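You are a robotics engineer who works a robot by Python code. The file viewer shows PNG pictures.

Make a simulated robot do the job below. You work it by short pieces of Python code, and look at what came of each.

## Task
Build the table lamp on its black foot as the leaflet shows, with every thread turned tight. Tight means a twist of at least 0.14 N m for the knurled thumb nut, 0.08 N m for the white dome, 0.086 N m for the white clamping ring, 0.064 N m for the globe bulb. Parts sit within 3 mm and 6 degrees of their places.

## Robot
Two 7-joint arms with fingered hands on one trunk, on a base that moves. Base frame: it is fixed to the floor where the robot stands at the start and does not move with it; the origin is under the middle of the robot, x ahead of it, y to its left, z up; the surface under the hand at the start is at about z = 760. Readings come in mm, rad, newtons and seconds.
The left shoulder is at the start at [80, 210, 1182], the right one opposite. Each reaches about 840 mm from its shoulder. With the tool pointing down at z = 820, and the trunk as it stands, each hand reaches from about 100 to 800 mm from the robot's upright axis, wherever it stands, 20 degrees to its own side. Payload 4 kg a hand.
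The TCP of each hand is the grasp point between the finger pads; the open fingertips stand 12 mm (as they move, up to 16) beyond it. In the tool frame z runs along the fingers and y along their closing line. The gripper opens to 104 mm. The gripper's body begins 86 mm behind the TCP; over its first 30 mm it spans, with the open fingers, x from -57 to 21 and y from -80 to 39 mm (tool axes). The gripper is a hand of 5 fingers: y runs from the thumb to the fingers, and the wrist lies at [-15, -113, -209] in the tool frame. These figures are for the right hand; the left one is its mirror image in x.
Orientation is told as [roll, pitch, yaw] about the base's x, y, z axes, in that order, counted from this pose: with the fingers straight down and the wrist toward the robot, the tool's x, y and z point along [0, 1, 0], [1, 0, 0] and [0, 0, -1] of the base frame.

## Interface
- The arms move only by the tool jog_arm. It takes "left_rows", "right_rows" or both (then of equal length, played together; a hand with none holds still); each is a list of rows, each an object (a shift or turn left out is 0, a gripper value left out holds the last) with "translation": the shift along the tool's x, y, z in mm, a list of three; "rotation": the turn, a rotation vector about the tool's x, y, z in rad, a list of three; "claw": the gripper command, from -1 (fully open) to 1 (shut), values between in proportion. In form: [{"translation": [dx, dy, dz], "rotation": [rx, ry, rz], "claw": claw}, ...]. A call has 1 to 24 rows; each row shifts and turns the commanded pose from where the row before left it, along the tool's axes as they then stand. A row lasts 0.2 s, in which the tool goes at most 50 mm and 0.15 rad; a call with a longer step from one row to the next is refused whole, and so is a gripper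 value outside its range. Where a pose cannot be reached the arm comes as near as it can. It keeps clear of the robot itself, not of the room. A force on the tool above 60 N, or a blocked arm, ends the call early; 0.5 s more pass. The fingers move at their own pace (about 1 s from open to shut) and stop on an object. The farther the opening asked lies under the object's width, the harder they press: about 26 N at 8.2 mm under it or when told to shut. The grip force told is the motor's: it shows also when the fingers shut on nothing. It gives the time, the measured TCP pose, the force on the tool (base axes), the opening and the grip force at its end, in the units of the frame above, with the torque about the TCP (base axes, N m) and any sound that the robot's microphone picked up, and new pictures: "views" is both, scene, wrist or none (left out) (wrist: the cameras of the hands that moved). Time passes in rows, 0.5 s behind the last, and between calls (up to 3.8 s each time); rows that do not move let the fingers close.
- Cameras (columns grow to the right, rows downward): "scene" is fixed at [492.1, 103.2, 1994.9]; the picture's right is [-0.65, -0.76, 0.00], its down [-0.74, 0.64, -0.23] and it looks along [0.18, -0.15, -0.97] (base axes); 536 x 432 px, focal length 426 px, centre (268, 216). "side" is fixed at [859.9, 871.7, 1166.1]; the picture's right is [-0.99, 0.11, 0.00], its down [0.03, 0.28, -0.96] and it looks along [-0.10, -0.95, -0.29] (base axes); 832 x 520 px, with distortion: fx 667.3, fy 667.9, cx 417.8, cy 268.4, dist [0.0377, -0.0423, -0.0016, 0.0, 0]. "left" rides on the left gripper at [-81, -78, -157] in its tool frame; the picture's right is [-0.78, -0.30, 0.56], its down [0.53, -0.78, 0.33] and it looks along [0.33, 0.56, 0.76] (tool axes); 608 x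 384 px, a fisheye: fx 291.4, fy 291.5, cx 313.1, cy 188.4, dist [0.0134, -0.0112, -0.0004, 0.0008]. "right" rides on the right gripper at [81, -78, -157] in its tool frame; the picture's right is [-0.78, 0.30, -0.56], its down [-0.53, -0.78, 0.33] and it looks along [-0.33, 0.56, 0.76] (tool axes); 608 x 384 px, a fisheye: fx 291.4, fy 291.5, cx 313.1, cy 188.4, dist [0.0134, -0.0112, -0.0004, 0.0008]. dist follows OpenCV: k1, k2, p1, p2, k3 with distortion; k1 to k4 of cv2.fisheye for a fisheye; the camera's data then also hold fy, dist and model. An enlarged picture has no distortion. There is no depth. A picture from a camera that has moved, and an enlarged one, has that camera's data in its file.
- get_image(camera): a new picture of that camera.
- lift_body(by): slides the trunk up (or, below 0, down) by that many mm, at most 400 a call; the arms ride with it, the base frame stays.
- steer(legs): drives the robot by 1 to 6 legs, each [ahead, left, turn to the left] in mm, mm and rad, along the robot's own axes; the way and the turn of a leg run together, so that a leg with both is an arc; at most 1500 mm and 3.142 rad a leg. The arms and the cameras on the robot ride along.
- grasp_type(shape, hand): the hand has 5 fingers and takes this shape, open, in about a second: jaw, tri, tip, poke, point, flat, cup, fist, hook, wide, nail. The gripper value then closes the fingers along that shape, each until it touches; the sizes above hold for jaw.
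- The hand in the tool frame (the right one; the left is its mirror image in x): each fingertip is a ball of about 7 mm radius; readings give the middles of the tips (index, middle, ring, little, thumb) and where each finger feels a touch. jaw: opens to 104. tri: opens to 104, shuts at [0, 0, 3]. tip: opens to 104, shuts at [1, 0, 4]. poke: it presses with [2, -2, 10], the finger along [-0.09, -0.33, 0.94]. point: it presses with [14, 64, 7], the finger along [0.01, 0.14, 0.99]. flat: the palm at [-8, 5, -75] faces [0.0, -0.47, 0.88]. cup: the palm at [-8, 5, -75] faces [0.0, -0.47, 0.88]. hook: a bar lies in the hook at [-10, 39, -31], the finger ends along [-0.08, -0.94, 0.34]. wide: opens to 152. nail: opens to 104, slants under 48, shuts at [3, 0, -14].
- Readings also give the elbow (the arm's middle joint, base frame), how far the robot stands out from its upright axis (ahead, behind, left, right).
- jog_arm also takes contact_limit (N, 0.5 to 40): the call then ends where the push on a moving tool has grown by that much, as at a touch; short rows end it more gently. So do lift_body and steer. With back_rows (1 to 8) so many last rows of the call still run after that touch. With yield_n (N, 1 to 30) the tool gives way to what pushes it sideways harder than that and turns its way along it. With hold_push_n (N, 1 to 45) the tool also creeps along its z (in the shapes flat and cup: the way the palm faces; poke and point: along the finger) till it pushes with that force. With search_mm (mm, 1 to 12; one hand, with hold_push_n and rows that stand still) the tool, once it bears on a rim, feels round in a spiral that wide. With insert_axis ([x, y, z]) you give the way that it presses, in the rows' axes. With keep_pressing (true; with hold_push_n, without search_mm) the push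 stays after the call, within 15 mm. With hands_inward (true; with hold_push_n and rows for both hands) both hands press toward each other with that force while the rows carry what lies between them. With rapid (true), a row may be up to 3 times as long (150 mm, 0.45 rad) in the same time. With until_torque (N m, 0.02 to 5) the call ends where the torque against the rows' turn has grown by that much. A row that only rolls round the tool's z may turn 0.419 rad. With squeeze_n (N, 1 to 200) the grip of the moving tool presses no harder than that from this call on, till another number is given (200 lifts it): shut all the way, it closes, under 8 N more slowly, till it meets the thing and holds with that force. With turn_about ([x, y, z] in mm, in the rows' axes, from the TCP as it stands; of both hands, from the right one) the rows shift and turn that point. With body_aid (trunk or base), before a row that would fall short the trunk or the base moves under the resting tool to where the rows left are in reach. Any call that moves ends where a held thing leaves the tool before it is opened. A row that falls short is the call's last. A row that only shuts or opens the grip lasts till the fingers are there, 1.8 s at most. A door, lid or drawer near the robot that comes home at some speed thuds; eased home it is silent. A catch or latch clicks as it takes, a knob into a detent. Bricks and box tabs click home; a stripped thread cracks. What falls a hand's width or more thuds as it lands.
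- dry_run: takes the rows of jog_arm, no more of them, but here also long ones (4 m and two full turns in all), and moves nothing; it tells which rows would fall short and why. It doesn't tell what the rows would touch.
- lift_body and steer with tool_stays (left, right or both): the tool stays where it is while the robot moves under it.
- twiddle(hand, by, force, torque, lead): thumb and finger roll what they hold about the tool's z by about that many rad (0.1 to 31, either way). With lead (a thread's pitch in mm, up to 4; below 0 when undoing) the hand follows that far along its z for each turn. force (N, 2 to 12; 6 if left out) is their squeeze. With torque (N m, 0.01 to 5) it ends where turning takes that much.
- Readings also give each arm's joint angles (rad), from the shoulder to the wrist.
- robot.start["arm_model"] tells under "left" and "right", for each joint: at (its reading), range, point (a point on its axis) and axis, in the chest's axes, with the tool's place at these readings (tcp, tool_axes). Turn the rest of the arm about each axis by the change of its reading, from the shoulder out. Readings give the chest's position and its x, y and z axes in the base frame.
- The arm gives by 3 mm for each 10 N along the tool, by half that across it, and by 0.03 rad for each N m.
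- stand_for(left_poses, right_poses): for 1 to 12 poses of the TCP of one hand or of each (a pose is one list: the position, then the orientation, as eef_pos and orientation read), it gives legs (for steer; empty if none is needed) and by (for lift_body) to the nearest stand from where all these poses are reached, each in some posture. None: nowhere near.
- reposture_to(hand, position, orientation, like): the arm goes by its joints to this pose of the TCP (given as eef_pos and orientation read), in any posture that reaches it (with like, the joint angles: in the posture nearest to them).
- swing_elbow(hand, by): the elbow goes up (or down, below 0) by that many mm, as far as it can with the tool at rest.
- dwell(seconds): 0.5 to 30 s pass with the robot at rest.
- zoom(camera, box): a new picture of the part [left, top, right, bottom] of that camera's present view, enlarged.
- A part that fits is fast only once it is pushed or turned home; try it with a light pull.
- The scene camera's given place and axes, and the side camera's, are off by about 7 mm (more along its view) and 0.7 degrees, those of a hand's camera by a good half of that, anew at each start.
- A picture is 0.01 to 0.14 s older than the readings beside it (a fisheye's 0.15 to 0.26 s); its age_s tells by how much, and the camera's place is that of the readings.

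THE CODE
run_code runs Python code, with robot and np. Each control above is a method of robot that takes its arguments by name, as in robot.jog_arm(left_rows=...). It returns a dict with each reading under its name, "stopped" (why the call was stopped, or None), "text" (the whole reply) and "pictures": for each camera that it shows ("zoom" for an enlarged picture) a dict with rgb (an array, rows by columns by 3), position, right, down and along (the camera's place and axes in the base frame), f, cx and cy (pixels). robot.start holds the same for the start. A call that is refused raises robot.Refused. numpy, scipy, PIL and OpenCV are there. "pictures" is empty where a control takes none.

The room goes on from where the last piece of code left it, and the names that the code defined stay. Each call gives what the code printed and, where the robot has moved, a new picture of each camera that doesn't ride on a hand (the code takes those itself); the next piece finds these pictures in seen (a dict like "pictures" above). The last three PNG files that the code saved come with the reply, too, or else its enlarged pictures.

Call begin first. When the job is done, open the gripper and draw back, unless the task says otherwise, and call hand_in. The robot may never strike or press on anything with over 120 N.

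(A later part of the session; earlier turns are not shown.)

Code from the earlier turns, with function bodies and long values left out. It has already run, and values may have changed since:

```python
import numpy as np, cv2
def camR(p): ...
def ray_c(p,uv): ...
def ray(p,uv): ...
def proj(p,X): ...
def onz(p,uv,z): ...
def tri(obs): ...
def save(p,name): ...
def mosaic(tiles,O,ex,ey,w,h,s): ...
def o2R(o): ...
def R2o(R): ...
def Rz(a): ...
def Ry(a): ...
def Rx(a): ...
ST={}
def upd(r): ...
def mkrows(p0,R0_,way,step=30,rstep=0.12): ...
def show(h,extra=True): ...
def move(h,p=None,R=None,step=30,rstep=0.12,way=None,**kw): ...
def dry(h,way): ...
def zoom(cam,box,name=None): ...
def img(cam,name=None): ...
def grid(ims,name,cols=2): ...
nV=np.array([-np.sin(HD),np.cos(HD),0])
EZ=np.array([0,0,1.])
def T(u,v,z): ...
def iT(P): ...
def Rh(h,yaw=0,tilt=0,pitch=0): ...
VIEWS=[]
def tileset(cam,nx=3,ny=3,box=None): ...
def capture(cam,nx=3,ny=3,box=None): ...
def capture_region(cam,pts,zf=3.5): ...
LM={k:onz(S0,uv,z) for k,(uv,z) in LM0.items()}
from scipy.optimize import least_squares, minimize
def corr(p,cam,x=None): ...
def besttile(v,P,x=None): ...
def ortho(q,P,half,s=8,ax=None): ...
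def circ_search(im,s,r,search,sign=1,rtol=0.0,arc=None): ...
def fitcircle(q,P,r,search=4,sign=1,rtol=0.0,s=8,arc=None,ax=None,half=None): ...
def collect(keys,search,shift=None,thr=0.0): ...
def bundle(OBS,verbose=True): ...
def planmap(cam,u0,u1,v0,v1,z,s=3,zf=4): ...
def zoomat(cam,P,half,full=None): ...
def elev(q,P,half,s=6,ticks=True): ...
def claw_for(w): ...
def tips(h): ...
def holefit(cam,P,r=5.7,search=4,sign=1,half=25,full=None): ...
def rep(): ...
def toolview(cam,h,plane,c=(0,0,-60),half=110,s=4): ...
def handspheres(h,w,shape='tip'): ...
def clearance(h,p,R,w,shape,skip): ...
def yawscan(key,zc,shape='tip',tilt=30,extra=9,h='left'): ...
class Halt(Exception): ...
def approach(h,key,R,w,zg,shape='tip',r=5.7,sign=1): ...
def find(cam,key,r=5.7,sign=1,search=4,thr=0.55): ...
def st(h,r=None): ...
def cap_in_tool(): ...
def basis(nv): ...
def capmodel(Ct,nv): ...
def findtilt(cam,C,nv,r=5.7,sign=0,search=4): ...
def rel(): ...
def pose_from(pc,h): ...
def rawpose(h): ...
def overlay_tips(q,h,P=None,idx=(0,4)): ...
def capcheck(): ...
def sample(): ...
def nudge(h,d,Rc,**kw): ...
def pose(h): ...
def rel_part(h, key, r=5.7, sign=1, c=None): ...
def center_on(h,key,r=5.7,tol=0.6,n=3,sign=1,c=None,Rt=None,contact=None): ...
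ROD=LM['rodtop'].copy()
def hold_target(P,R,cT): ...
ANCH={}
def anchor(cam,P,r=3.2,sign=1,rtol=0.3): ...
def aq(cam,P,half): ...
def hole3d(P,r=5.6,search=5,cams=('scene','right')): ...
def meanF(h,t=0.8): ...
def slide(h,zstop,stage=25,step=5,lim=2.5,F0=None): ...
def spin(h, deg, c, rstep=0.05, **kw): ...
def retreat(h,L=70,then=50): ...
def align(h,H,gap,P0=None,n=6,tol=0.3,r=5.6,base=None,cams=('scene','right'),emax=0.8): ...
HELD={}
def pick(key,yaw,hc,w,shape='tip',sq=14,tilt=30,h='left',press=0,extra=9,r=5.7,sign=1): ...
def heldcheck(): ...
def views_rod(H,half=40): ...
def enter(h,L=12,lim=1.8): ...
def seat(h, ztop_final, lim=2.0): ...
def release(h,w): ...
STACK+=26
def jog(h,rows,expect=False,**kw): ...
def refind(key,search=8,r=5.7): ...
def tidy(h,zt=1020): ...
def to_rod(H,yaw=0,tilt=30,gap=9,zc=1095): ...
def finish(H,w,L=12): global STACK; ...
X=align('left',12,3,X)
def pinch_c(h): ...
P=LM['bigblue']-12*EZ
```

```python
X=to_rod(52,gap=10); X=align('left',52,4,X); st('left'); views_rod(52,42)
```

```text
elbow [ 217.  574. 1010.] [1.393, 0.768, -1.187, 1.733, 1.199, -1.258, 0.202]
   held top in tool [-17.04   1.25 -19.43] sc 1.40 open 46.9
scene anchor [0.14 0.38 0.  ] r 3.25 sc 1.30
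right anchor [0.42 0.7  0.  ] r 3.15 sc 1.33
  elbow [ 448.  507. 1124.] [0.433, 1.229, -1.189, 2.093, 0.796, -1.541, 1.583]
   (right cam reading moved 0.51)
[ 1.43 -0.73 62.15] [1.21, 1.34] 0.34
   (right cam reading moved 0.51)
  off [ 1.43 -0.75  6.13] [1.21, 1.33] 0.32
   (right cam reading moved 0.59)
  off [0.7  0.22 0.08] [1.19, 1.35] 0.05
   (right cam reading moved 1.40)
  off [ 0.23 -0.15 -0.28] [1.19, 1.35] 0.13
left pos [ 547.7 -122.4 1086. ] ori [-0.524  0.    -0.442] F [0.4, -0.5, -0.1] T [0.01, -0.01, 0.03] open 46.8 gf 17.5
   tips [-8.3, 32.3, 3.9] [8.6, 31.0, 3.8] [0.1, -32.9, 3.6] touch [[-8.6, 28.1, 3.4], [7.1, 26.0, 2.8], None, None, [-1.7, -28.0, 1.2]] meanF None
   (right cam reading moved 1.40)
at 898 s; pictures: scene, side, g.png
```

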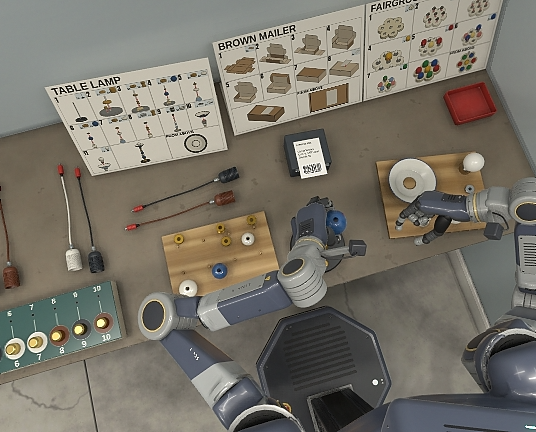

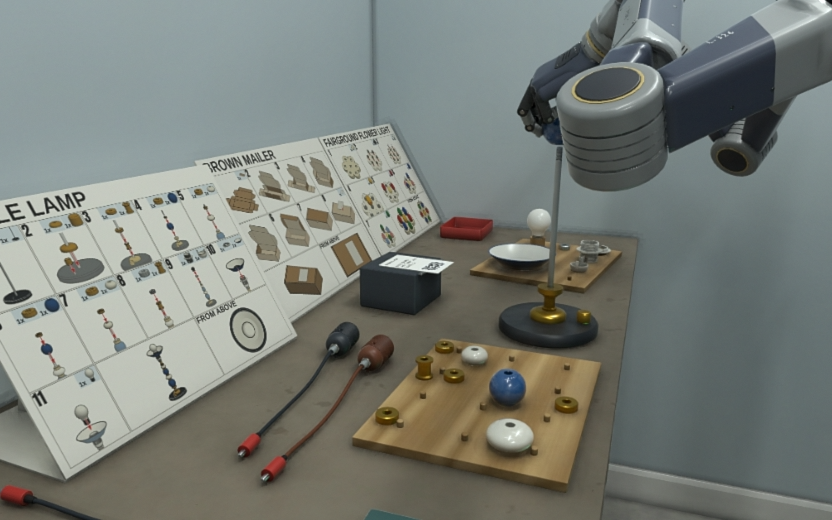

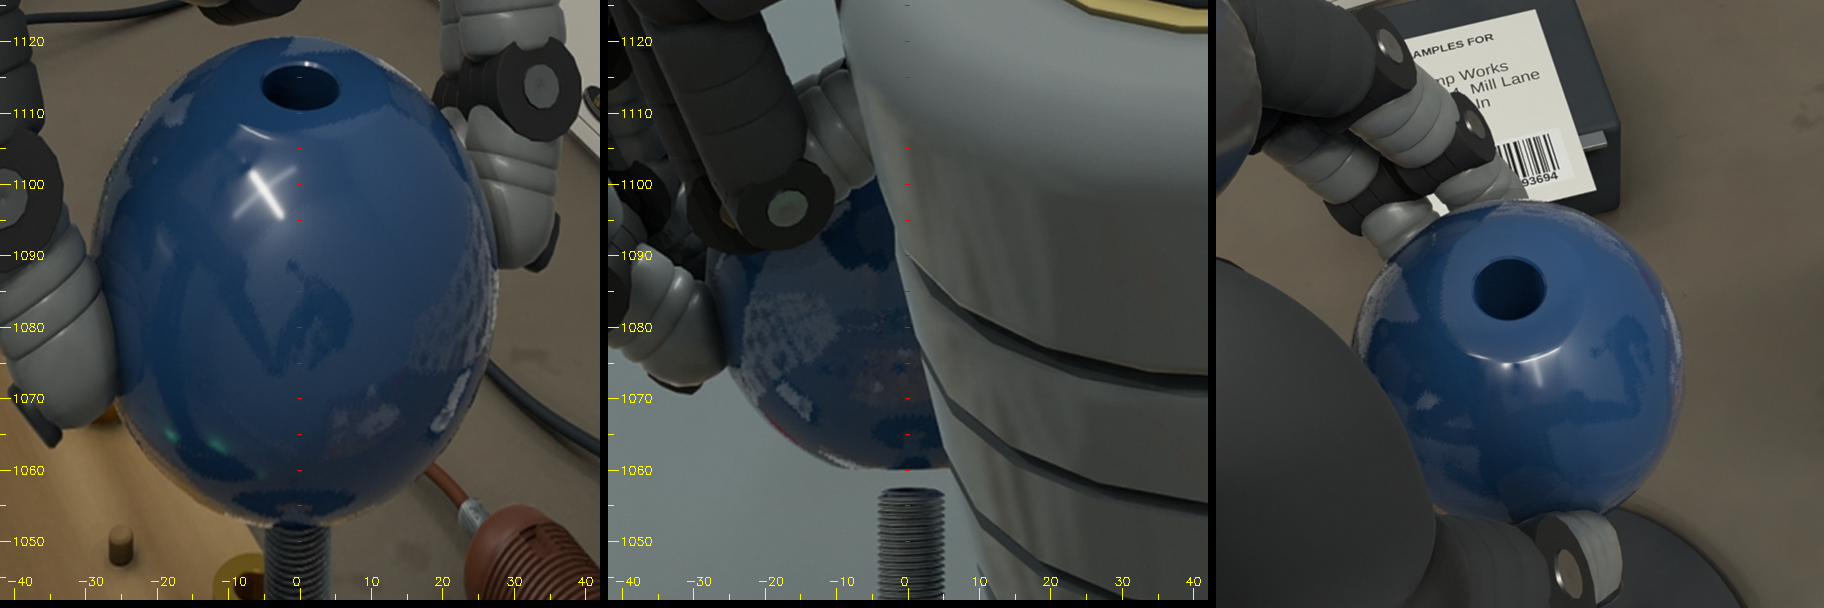

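```python
def sil_center(q,C,r,rtol=0.75,search=3):
    d=C-q['position']; d/=np.linalg.norm(d); e1=np.cross(d,EZ); e1/=np.linalg.norm(e1); e2=np.cross(d,e1)
    X,rr,sc,vis=fitcircle(q,C,r,search,0,rtol=rtol,s=8,ax=(e1,e2)); return X,rr,sc,vis
def bead_axis(Xt,H,r):
    C=Xt-H/2*EZ; obs=[];vs=[]
    for cam in('scene','right'):
        q=aq(cam,C,r+14); X,rr,sc,vis=sil_center(q,C,r); print('  ',cam,iT(X-C).round(2),'r %.2f sc %.2f'%(rr,sc)); obs.append((q,proj(q,X))); vs.append(vis)
    Cc,e=tri(obs); B=2*Cc-Xt; print('  centre',iT(Cc-ROD).round(2),'res %.2f'%e[0],'top',iT(Xt-ROD).round(2),'bottom',iT(B-ROD).round(2)); return Cc,B,vs
Xt,scs,e,vs=hole3d(X); Cc,B,vs=bead_axis(Xt,52,28.6); grid(vs,'g.png')
```

```text
(right cam reading moved 1.40)
   scene [-0.4   1.49 -0.38] r 28.95 sc 0.43
   (right cam reading moved 1.40)
   right [-1.11  1.36  0.98] r 27.85 sc 0.82
  centre [-0.52  1.6  30.4 ] res 0.15 top [ 0.21 -0.16 55.74] bottom [-1.25  3.36  5.06]
at 898 s; pictures: g.png
```

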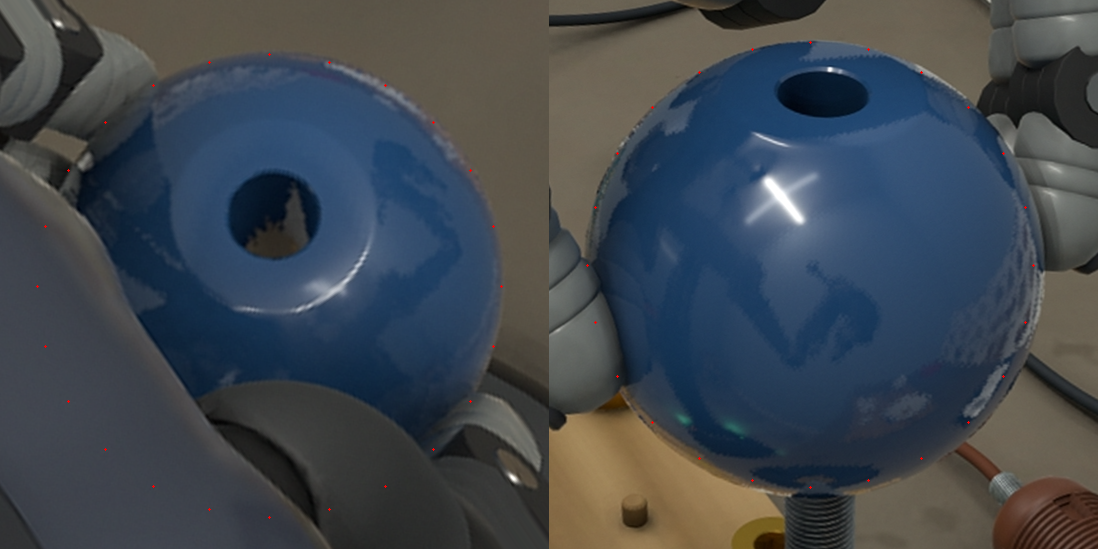

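```python
def sil_points(q,C,r,s=10,win=3.0,ax=None):
    d=C-q['position']; D=np.linalg.norm(d); d/=D; e1=np.cross(d,EZ); e1/=np.linalg.norm(e1); e2=np.cross(d,e1)
    if ax is not None: e1,e2=ax
    half=r+win+3; im=cv2.GaussianBlur(ortho(q,C,half,s,(e1,e2)).astype(np.float32),(0,0),1.0); c0=(im.shape[0]-1)/2
    pts=[]
    for t in np.linspace(0,2*np.pi,120,endpoint=False):
        rr=np.arange(r+win+1.5,r-win-1.5,-0.1); X=(c0+rr*s*np.cos(t)).astype(np.float32)[None]; Y=(c0+rr*s*np.sin(t)).astype(np.float32)[None]
        pr=cv2.remap(im,X,Y,cv2.INTER_LINEAR)[0]; bg=pr[:10].mean(0); ins=pr[-12:].mean(0)
        if pr[:10].std(0).max()>3: continue
        if not INSIDE(ins) or INSIDE(bg) or (abs(bg[0]-bg[2])<6 and bg.mean()<135 and BGGREY): continue
        df=np.linalg.norm(pr-bg,axis=1); k=np.argmax(df>12)
        if k>10: pts.append((rr[k]*np.cos(t),rr[k]*np.sin(t)))
    return np.array(pts),im.astype(np.uint8),(e1,e2),D,s
def fit_sil(q,C,R,free=False,win=3.0):
    pts,im,(e1,e2),D,s=sil_points(q,C,R,win=win); k=1/np.sqrt(1-(R/D)**2)
    f=lambda x:np.hypot(pts[:,0]-x[0],pts[:,1]-x[1])-(x[2] if free else R)*k
    so=least_squares(f,[0,0,R],loss='cauchy',f_scale=0.15); x=so.x; c0=(im.shape[0]-1)/2
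    for pt,e in zip(pts,so.fun): cv2.circle(im,(int(c0+pt[0]*s),int(c0+pt[1]*s)),2,(0,255,0) if abs(e)<0.3 else (255,0,0),-1)
    return C+x[0]*e1+x[1]*e2,x[2],int((abs(so.fun)<0.3).sum()),im
INSIDE=lambda c:c[2]>c[0]+12; BGGREY=True
C0=LM['bigblue']-26*EZ; ims=[]
for v in [VIEWS[-2],VIEWS[-1],VIEWS[1]]:
    q=corr(besttile(v,C0),v['cam']); X,R_,n,im=fit_sil(q,C0,28.6,True); print(v['cam'],iT(X-C0).round(2),R_.round(2),n); ims.append(im)
RB=R_
obs=[]
for cam in('scene','right'):
    q=aq(cam,Cc,42); X,R_,n,im=fit_sil(q,Cc,28.6); print(cam,iT(X-ROD).round(2),n); obs.append((q,proj(q,X))); ims.append(im)
grid(ims,'g.png',3); C2,e=tri(obs); print(iT(C2-ROD).round(2),e,'len',np.linalg.norm(Xt-C2))
```

```text
scene [ 0.85 -0.49  0.13] 29.75 41
side [-0.06 -0.1   0.15] 28.81 53
left [-1.27  0.23 -0.62] 30.0 47
scene [-0.33  0.98 30.56] 43
   (right cam reading moved 1.40)
right [-0.34  1.13 29.91] 45
[-0.35  0.91 30.07] [0.10084430538875334, 0.10084430538876712] len 25.69722260192381
at 898 s; pictures: none, as the robot has not moved
```

View /workdir/runs/start0/g.png

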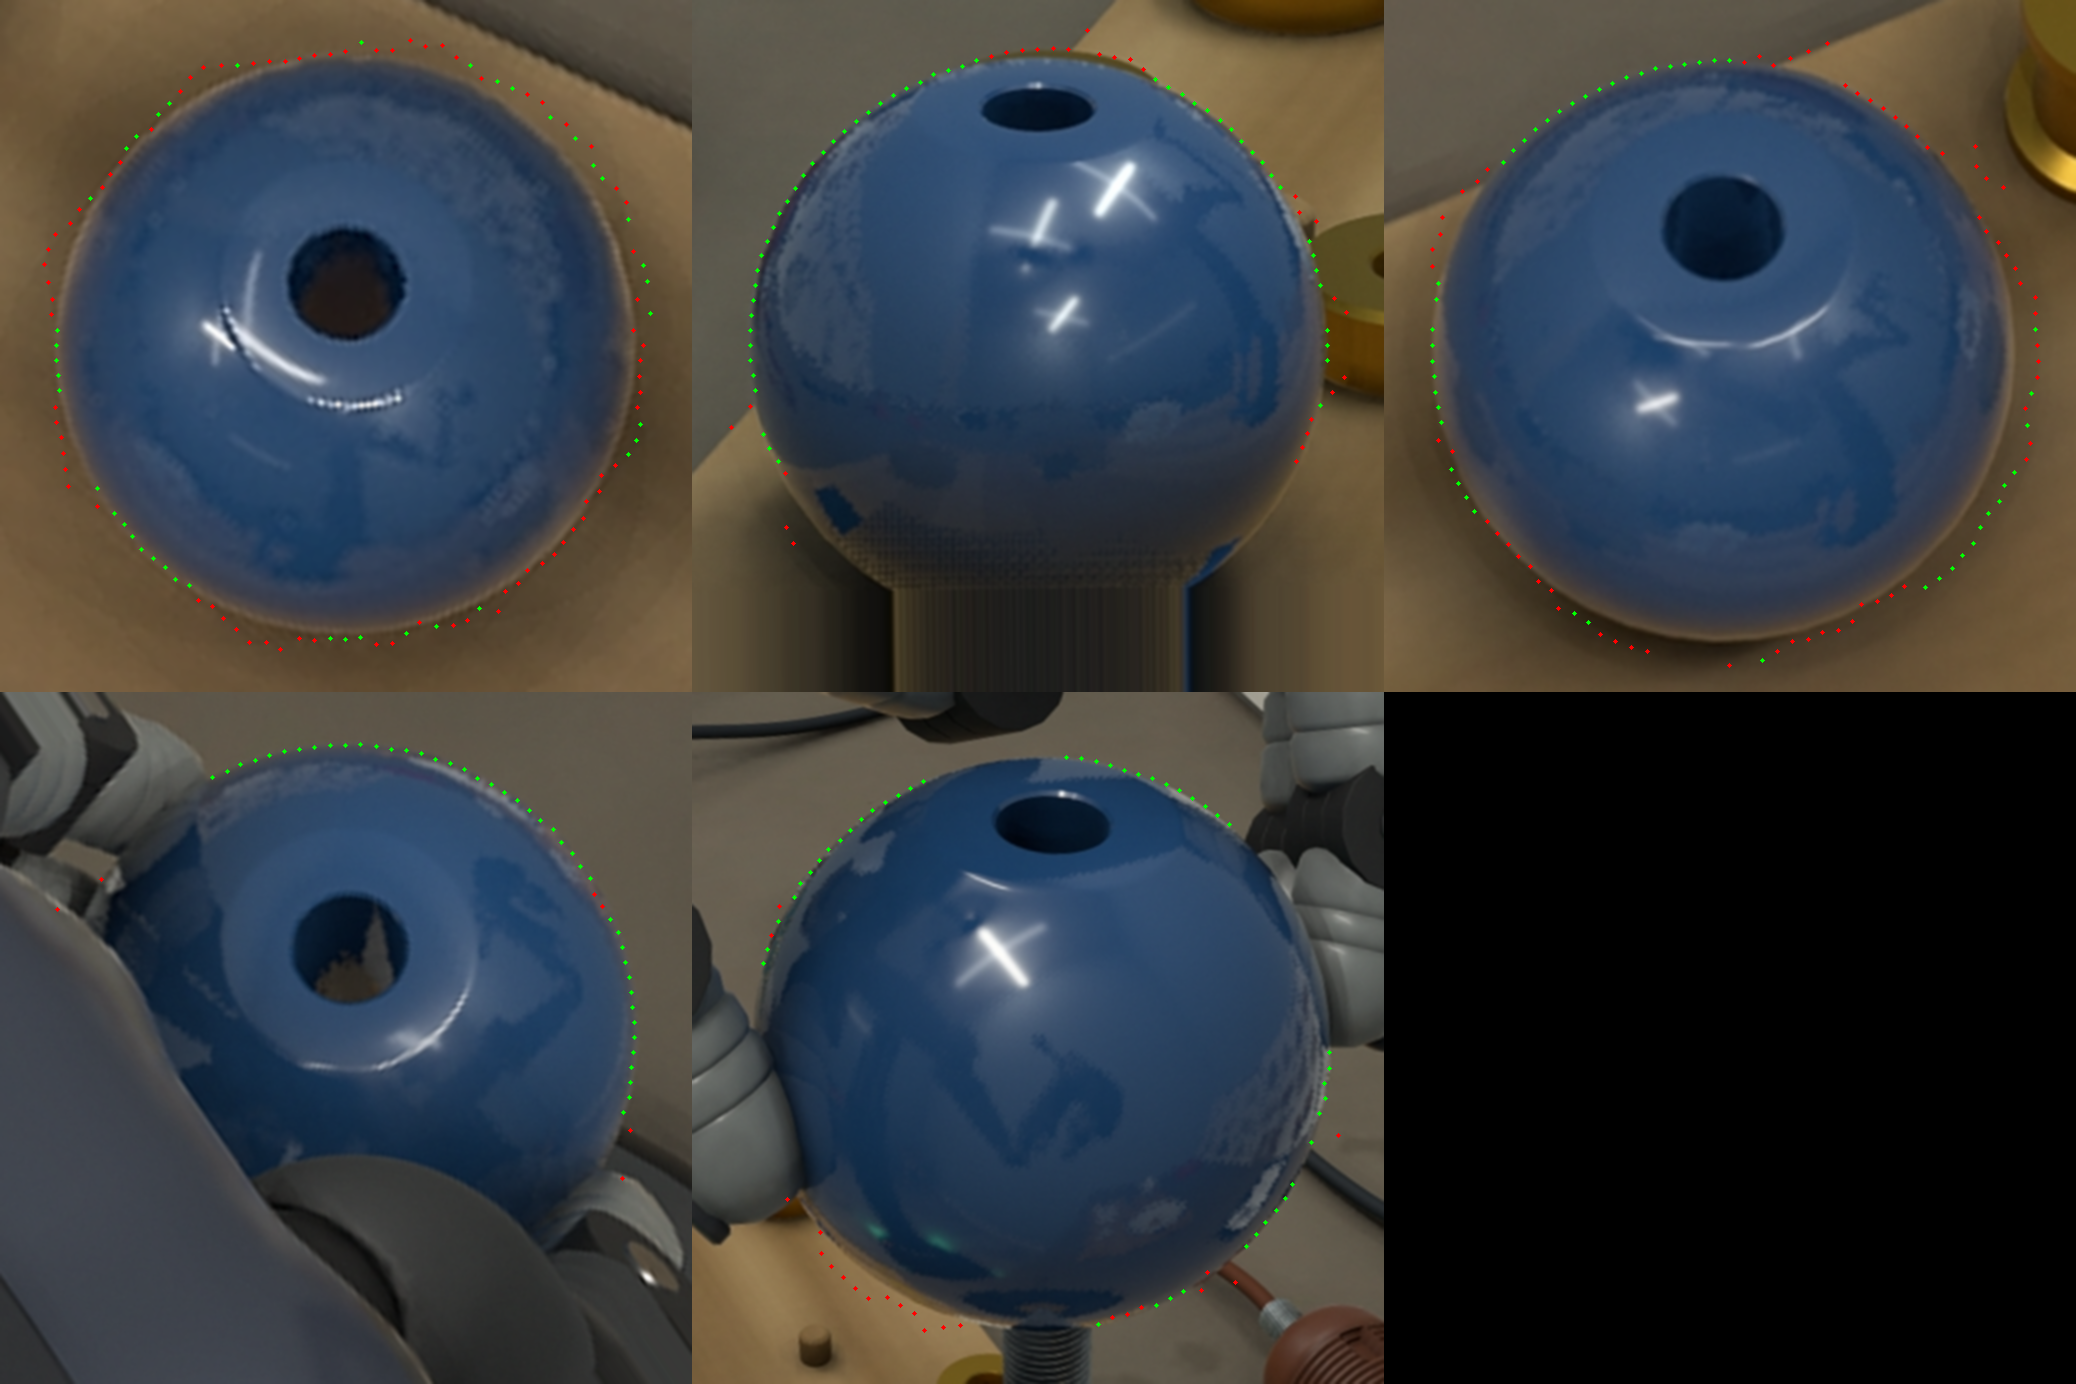

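```python
def bead_state(H,R,P=None):
    Xt,scs,e,vs=hole3d(P); obs=[]; C=Xt-H/2*EZ
    for cam in('scene','right'):
        q=aq(cam,C,R+14); X,R_,n,im=fit_sil(q,C,R); obs.append((q,proj(q,X))); vs.append(im)
    C2,e2=tri(obs); n=(Xt-C2)/np.linalg.norm(Xt-C2)
    print('  top',iT(Xt-ROD).round(2),'centre',iT(C2-ROD).round(2),'res %.2f %.2f'%(e,e2[0]),'lean deg uv',np.degrees(iT(n)[:2]).round(1)); return Xt,C2,n,vs
def upright(h,n,C,gain=1.0):
    p,Rc=pose(h); rv=np.cross(n,EZ)*gain
    jog(h,[{'rotation':list(Rc.T@rv/2)}]*2,turn_about=[float(t) for t in Rc.T@(C-p)])
_,Rc=pose('left'); nudge('left',2*EZ,Rc)
Xt,C2,n,vs=bead_state(52,28.7,Xt+2*EZ); upright('left',n,C2)
Xt,C2,n,vs=bead_state(52,28.7,np.r_[C2[:2],Xt[2]])
X=align('left',52,4,Xt); Xt,C2,n,vs=bead_state(52,28.7,X)
```

```text
(right cam reading moved 1.40)
   (right cam reading moved 1.40)
  top [-0.15 -0.14 57.38] centre [-0.82  0.84 31.56] res 0.51 0.56 lean deg uv [ 1.5 -2.2]
   (right cam reading moved 1.43)
   (right cam reading moved 1.43)
  top [-0.96  1.21 58.54] centre [-0.85  1.47 32.78] res 0.17 0.08 lean deg uv [-0.2 -0.6]
   (right cam reading moved 1.43)
  off [-0.92  1.23  2.49] [1.21, 1.54] 0.17
   (right cam reading moved 1.34)
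  off [-0.39 -0.06  0.57] [1.2, 1.53] 0.01
   (right cam reading moved 1.40)
  off [-0.46 -0.23 -0.76] [1.2, 1.52] 0.09
   (right cam reading moved 1.40)
  off [-0.08  0.15 -0.93] [1.21, 1.52] 0.24
   (right cam reading moved 1.40)
   (right cam reading moved 1.40)
  top [-0.08  0.19 55.06] centre [ 0.08  0.43 29.28] res 0.27 0.26 lean deg uv [-0.3 -0.5]
at 901 s; pictures: scene, side, 1634_zoom.png, 1636_zoom.png, 1638_zoom.png
```

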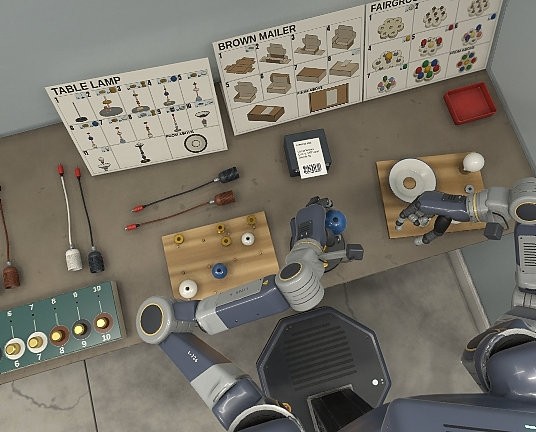

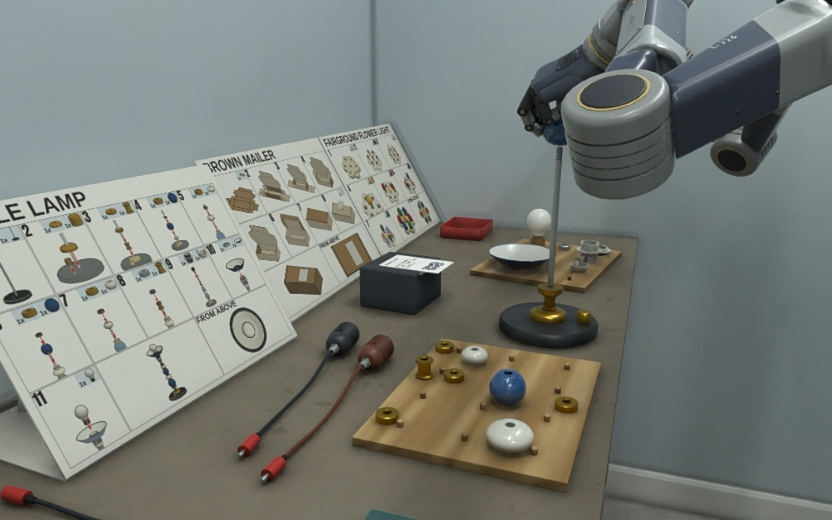

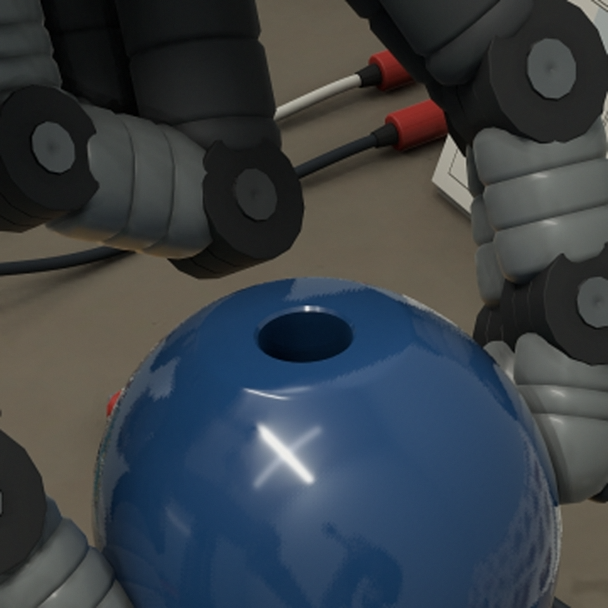

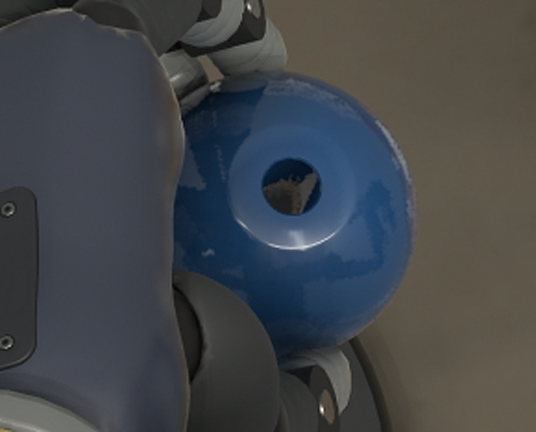

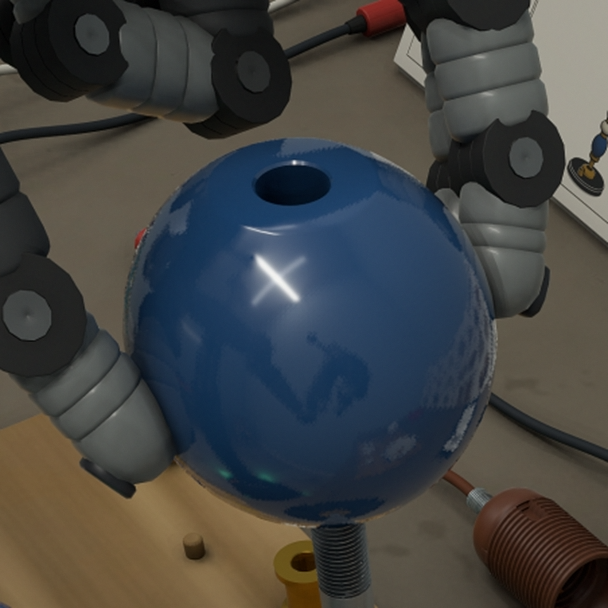

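```python
def finish(H,w,L=12):
    global STACK
    if not enter('left',L): raise Halt('did not enter')
    zt=STACK+H-(pose('left')[1]@HELD['c'])[2]
    slide('left',max(zt+7,pose('left')[0][2]-max(24,H)),stage=13,step=2.6)
    seat('left',STACK+H)
    release('left',w); STACK+=H; tidy('left')
    P=np.r_[ROD[:2],STACK-35]; v1=anchor('scene',ROD)
    save(elev(zoomat('side',P,70),P,60,5),'z1.png')
finish(52,70)
```

```text
entered? True [-0.29  0.04 -1.22]
  z 1063 F uvz [-1.06 -0.23  0.93] elbow [ 427.  520. 1097.]
  z 1048 F uvz [ 0.51 -0.61 -1.07] elbow [ 420.  522. 1088.]
  z 1036 F uvz [-0.56  0.85 -0.6 ] elbow [ 415.  524. 1079.]
  z 1023 F uvz [-0.47  0.29 -0.63] elbow [ 408.  524. 1074.]
STOPPED: stopped in row 5 (left hand): the force on the tool changed by as much
  z 1009 F uvz [ 0.67  0.69 -1.99] elbow [ 400.  527. 1066.]
STOPPED: stopped in row 5 (left hand): the force on the tool changed by as much
  z 991 F uvz [ 0.69 -0.9  -1.42] elbow [ 389.  529. 1056.]
STOPPED: stopped in row 8 (left hand): the force on the tool changed by as much
  z 961 F uvz [ 0.96 -0.61 -2.38] elbow [ 369.  529. 1044.]
STOPPED: stopped in row 5 (left hand): the force on the tool changed by as much
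  z 946 F uvz [-0.3   0.86 -2.6 ] elbow [ 363.  531. 1032.]
STOPPED: stopped in row 6 (left hand): the force on the tool changed by as much
  z 928 F uvz [ 1.99 -1.23 -2.41] elbow [ 350.  532. 1028.]
STOPPED: stopped in row 5 (left hand): the force on the tool changed by as much
  z 913 F uvz [ 0.16  0.67 -2.89] elbow [ 343.  531. 1019.]
STOPPED: stopped in row 4 (left hand): the force on the tool changed by as much
  z 905 F uvz [-0.72  0.85 -2.5 ] elbow [ 339.  532. 1016.]
STOPPED: stopped in row 2 (left hand): the force on the tool changed by as much
  z 904 F uvz [ 0.71  0.17 -3.01] elbow [ 337.  532. 1015.]
STOPPED: stopped in row 8 (left hand): the force on the tool changed by as much
  z 874 F uvz [-1.31 -0.94 -3.02] elbow [ 322.  531. 1005.]
STOPPED: stopped in row 2 (left hand): the force on the tool changed by as much
  z 874 F uvz [ 1.75  0.54 -2.84] elbow [ 321.  528. 1003.]
STOPPED: stopped in row 2 (left hand): the force on the tool changed by as much
  z 871 F uvz [ 0.14  0.8  -2.58] elbow [ 316.  528. 1002.]
STOPPED: stopped in row 1 (left hand): the force on the tool changed by as much
  z 871 F uvz [-1.13 -2.2  -2.19] elbow [ 319.  530. 1002.]
STOPPED: stopped in row 1 (left hand): the force on the tool changed by as much
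  z 870 F uvz [-0.84 -1.63 -0.59] elbow [ 317.  530. 1004.]
  z 868 F uvz [ 0.21  0.26 -0.82] elbow [ 320.  530. 1003.]
STOPPED: stopped in row 11 (left hand): the force on the tool changed by as muc
  top at 885.9, expected 887.3 [-0.45  1.07 -1.41]
  elbow [ 248.  580. 1019.] [1.253, 0.771, -1.759, 2.164, 0.56, -1.045, 1.086]
scene anchor [0.14 0.38 0.  ] r 3.25 sc 1.30
at 961 s; pictures: scene, side, z1.png
```

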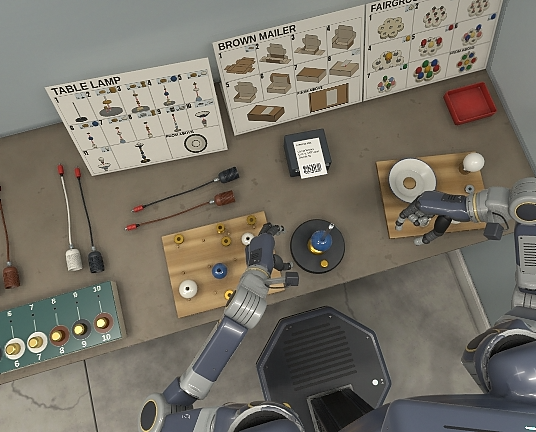

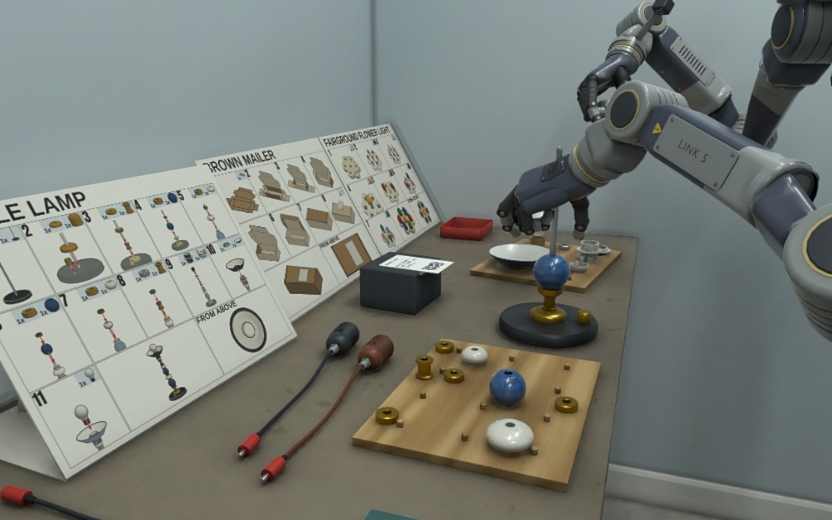

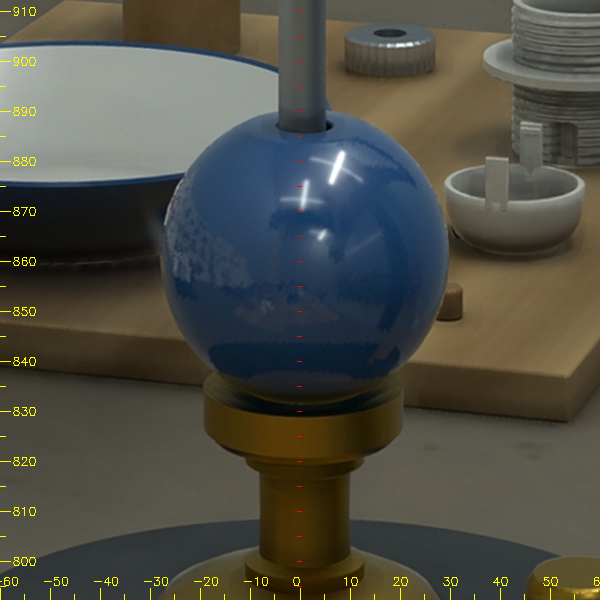

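```python
refind('ringD'); yawscan('ringD',781.5,tilt=24)
move('left',T(520,400,950),Rh('left',10,24),step=30); tidy('left',1000)
pick('ringD',15,8.5,28,press=5,tilt=24,sq=10); st('left')
def shake(h,n=2,a=12):
    _,Rc=pose(h); rows=[]
    for i in range(n):
        for d in [nV*a,-nV*a,EZ*a,-EZ*a]: rows+=[{'translation':list(Rc.T@d)}]
    jog(h,rows+[{}]*2); heldcheck(); st(h)
shake('left')
P=LM['ringD']+8*EZ
grid([elev(zoomat('side',P,35),P,30,10),zoomat('left',P,35)],'g.png')
```

```text
ringD shift [-0.14  0.02  0.  ] sc 1.23
ringD -80:-8 -70:-11 -60:-8 -50:-2 -40:0 -30:6 -20:8 -10:7 0:8 10:10 20:14 30:11 40:7 50:4 60:3 70:4 80:6
  elbow [ 135.  559. 1006.] [1.831, 0.71, -1.672, 2.197, 0.836, -1.222, 0.569]
  err uv [-1.21  1.24] top above pinch -17.8
  err uv [-0.86  0.5 ] top above pinch -17.4
  err uv [-0.   -0.53] top above pinch -1.3
STOPPED: stopped in row 8 (left hand): the force on the tool changed by as much
left pos [607.3 158.9 783.9] ori [-0.425 -0.007 -0.187] F [0.0, -1.2, 1.6] T [0.01, -0.05, 0.0] open 37.6 gf 0.1
   tips [-0.1, 24.9, 4.0] [8.8, -4.3, -47.0] [-0.2, -27.0, 2.6] touch [[5.5, 25.0, 11.2], None, None, None, None] meanF None
left pos [606.4 157.2 784. ] ori [-0.424 -0.006 -0.187] F [0.5, -1.0, 3.5] T [-0.02, -0.02, -0.01] open 24.0 gf 9.5
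   tips [-1.1, 12.9, 4.3] [9.1, -3.4, -50.6] [-0.3, -24.9, 2.8] touch [[0.0, 8.7, 4.9], None, None, None, [-0.3, -20.6, 3.3]] meanF [1.24, 0.44, 4.43]
Traceback (most recent call last):
  File "code80", line 3, in <module>
    pick('ringD',15,8.5,28,press=5,tilt=24,sq=10); st('left')
    ~~~~^^^^^^^^^^^^^^^^^^^^^^^^^^^^^^^^^^^^^^^^^
  File "code62", line 30, in pick
    e,Rc,ct=rel_part(h,key,r,sign); HELD.update(key=key,c=ct,n=Rc.T@EZ,r=r,h=h,w=w); print('  top in tool',ct.round(2),'top above pinch %.1f'%e[2])
            ~~~~~~~~^^^^^^^^^^^^^^
  File "code47", line 11, in rel_part
    if sc<0.55: save(q,'bad.png'); raise Halt('%s not found (%.2f)'%(key,sc))
                                   ^^^^^^^^^^^^^^^^^^^^^^^^^^^^^^^^^^^^^^^^^^
Halt: ringD not found (0.44)
at 976 s; pictures: scene, side, bad.png
```

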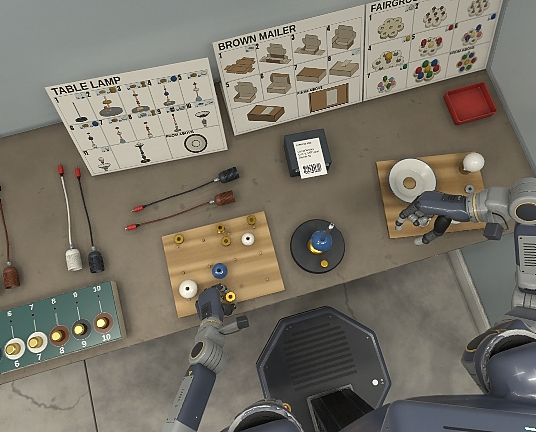

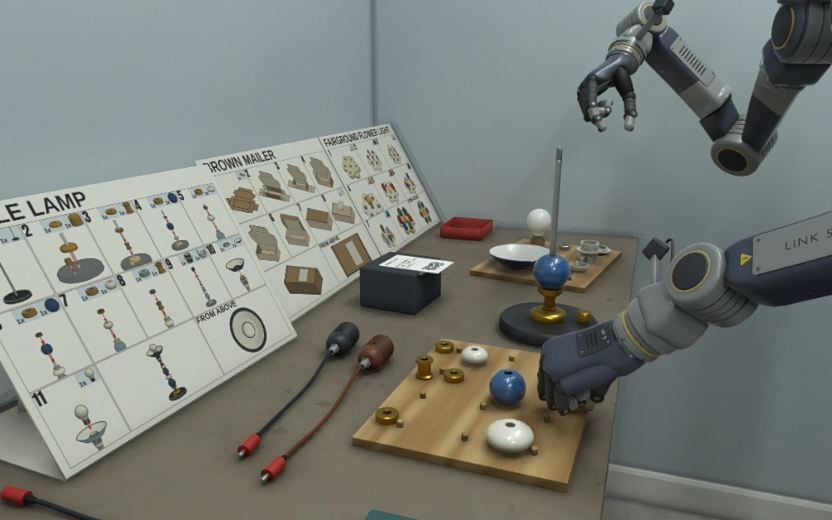

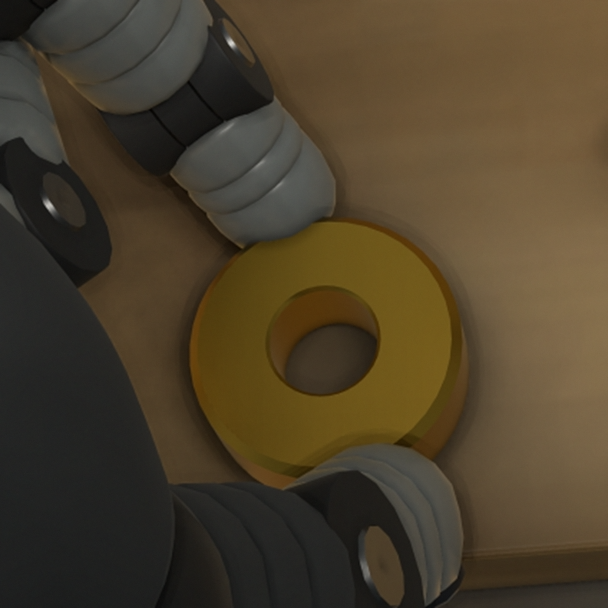

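```python
LM['ringD']=LM['ringD']-6*pose('left')[1][:,1]
e,Rc,ct=rel_part('left','ringD'); HELD.update(key='ringD',c=ct,n=Rc.T@EZ,r=5.7,h='left',w=28); print(ct.round(2),e[2])
p,Rc=pose('left'); move('left',p+12*EZ,step=1.5); r=upd(robot.dwell(seconds=1)); st('left')
def heldcheck(search=4):
    h=HELD['h']; full=img(h); p,Rc=pose_from(full,h); C=p+Rc@HELD['c']; nv=Rc@HELD['n']
    q=zoomat(h,C,30,full); X,rr,sc,vis=fitcircle(q,C,HELD['r'],search,0,ax=basis(nv)); ct=Rc.T@(X-p)
    print('   held top in tool',ct.round(2),'sc %.2f'%sc,'open',ST[h+'_opening']); return ct
HELD['c']=heldcheck(8)
P=LM['ringD']+8*EZ
grid([elev(zoomat('side',P,35),P,30,10),zoomat('left',P,35),zoomat('right',P,35)],'g.png',3)
```

```text
[-2.21 -5.77  2.27] 1.8949165870599245
left pos [605.9 158.6 795.4] ori [-0.426 -0.005 -0.188] F [-0.2, 0.7, -0.3] T [-0.03, -0.03, -0.02] open 21.2 gf 4.1
   tips [-0.6, 14.4, 3.7] [7.7, -2.2, -57.1] [-0.3, -24.9, 2.8] touch [[-0.4, 8.5, 5.1], None, None, None, [-0.5, -19.5, 3.6]] meanF [-0.03, 0.05, -0.42]
   held top in tool [-2.34 -5.81  2.33] sc 1.15 open 21.2
at 979 s; pictures: scene, side, g.png
```

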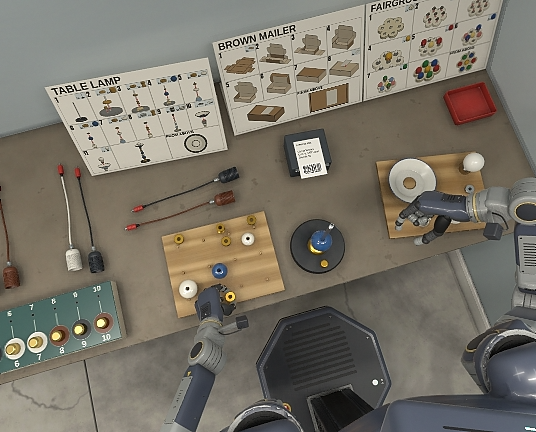

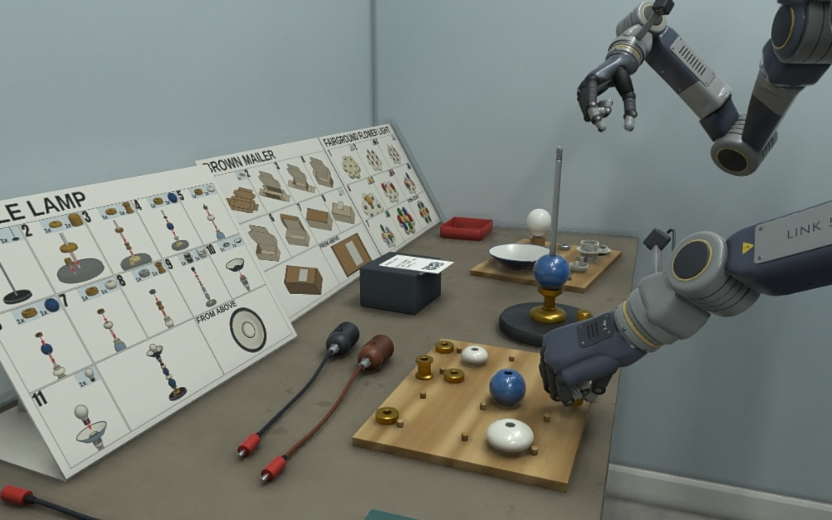

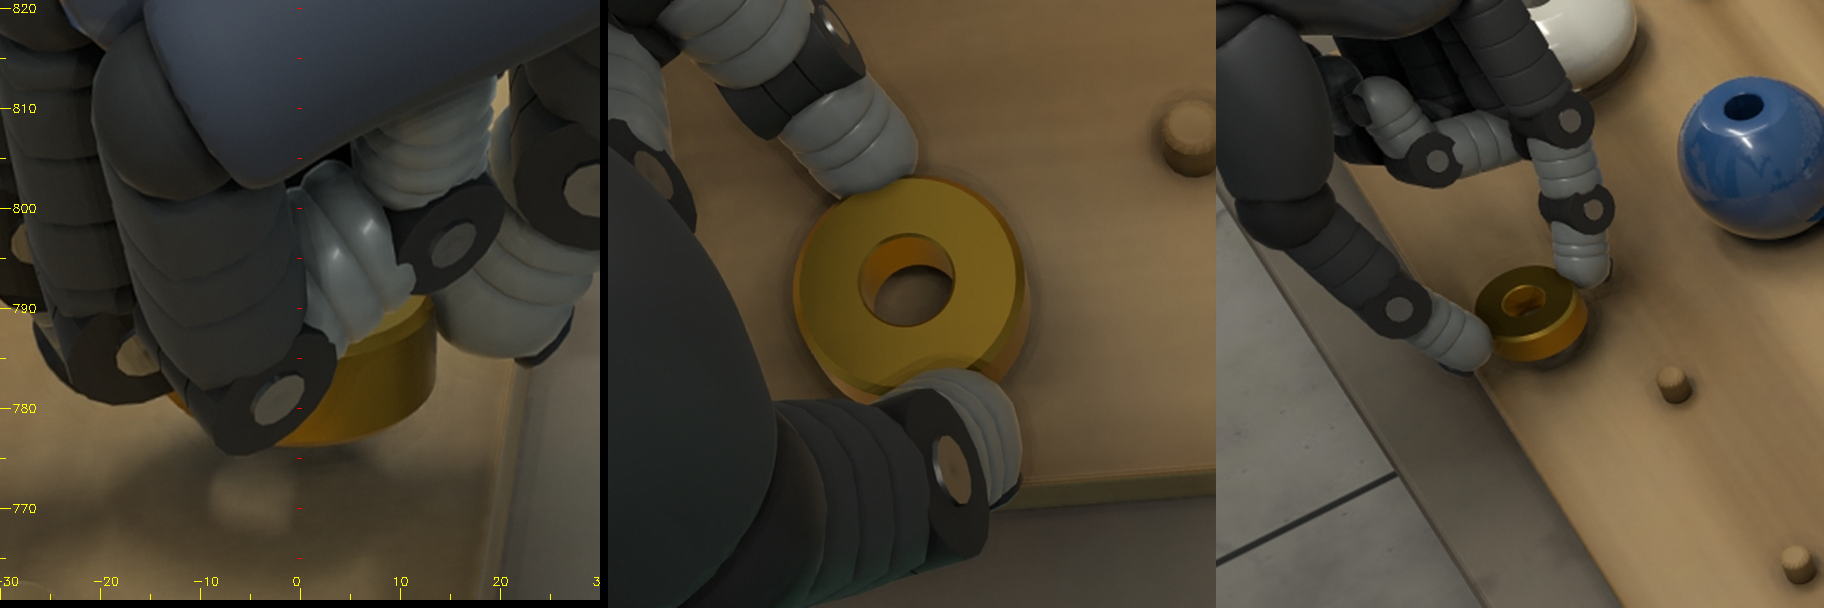

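```python
def shake(h,n=2,a=12):
    _,Rc=pose(h); rows=[]
    for i in range(n):
        for d in [nV*a,-nV*a,EZ*a,-EZ*a]: rows+=[{'translation':list(Rc.T@d)}]
    jog(h,rows+[{}]*2); ct=heldcheck(); st(h); return ct
shake('left',3,15)
shake('left',3,15)
```

```text
held top in tool [-2.67 -5.51  2.48] sc 1.17 open 21.9
left pos [606.  158.  795.2] ori [-0.426 -0.007 -0.188] F [-0.3, 0.4, -0.1] T [0.02, 0.01, 0.02] open 21.9 gf 4.3
   tips [-0.6, 14.4, 3.7] [8.1, -2.6, -55.7] [-0.3, -24.9, 2.8] touch [[-0.6, 8.8, 5.4], None, None, None, [0.4, -19.2, 4.2]] meanF [-0.22, 0.15, -0.04]
   held top in tool [-2.71 -5.5   2.5 ] sc 1.16 open 21.9
left pos [607.2 157.4 794.7] ori [-0.426 -0.003 -0.188] F [0.6, -0.2, -0.6] T [0.02, -0.01, -0.02] open 21.9 gf 4.8
   tips [-0.6, 14.4, 3.7] [8.1, -2.6, -55.7] [-0.3, -24.9, 2.8] touch [[-0.5, 8.9, 5.7], None, None, None, [-0.1, -19.0, 4.8]] meanF [0.07, 0.02, -0.39]
at 985 s; pictures: scene, side, 1786_zoom.png, 1790_zoom.png
```

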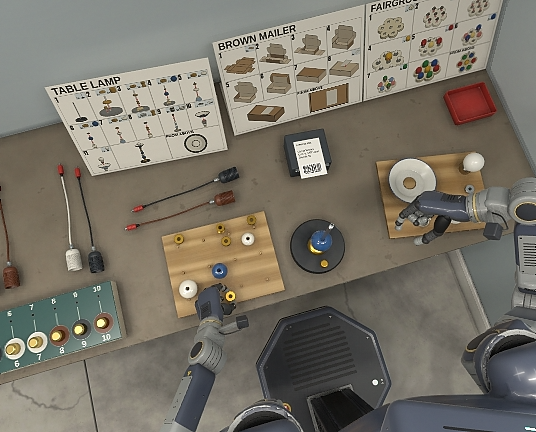

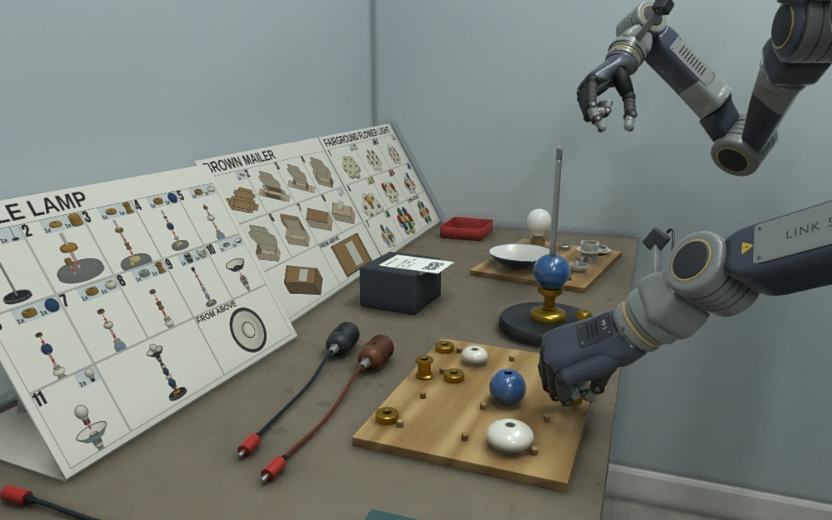

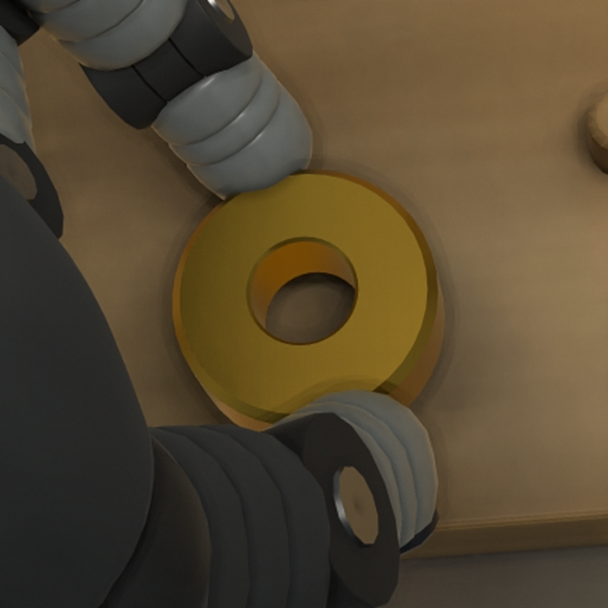

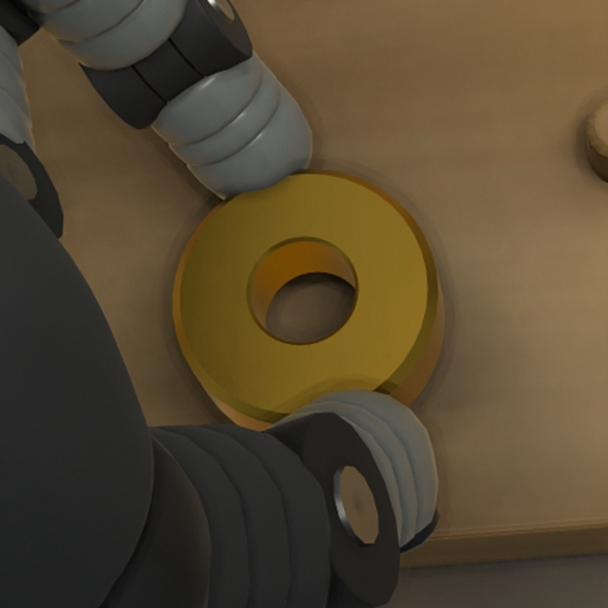

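```python
import io,contextlib
def aq(cam,P,half):
    q=zoomat(cam,P,half); s,pos,Rc=ANCH[cam]
    moved=np.linalg.norm(q['position']-pos)
    if moved>3: print('   (%s cam reading moved %.2f)'%(cam,moved))
    q['position']=pos+s; q['right'],q['down'],q['along']=Rc
    return q
HELD['c']=heldcheck()
X=to_rod(10,tilt=26,yaw=-5); X=align('left',10,3,X,tol=0.4); views_rod(10,25)
finish(10,44)
```

```text
held top in tool [-2.71 -5.5   2.5 ] sc 1.16 open 21.9
left hand out of reach, approached as far as the arm can: row 6 (row 6: the arm would meet the robot's body; short by 10.0 mm and 0.035 rad)
Traceback (most recent call last):
  File "code83", line 9, in <module>
    X=to_rod(10,tilt=26,yaw=-5); X=align('left',10,3,X,tol=0.4); views_rod(10,25)
  File "code72", line 5, in to_rod
    move(h,way=[w1],step=15,rstep=0.07); tidy(h,1020)
    ~~~~^^^^^^^^^^^^^^^^^^^^^^^^^^^^^^^
  File "code68", line 8, in jog
    if 'out of reach' in l: print(l); raise Halt(l)
                                      ^^^^^^^^^^^^^
Halt: left hand out of reach, approached as far as the arm can: row 6 (row 6: the arm would meet the robot's body; short by 10.0 mm and 0.035 rad)
at 988 s; pictures: scene, side, 1793_zoom.png
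```

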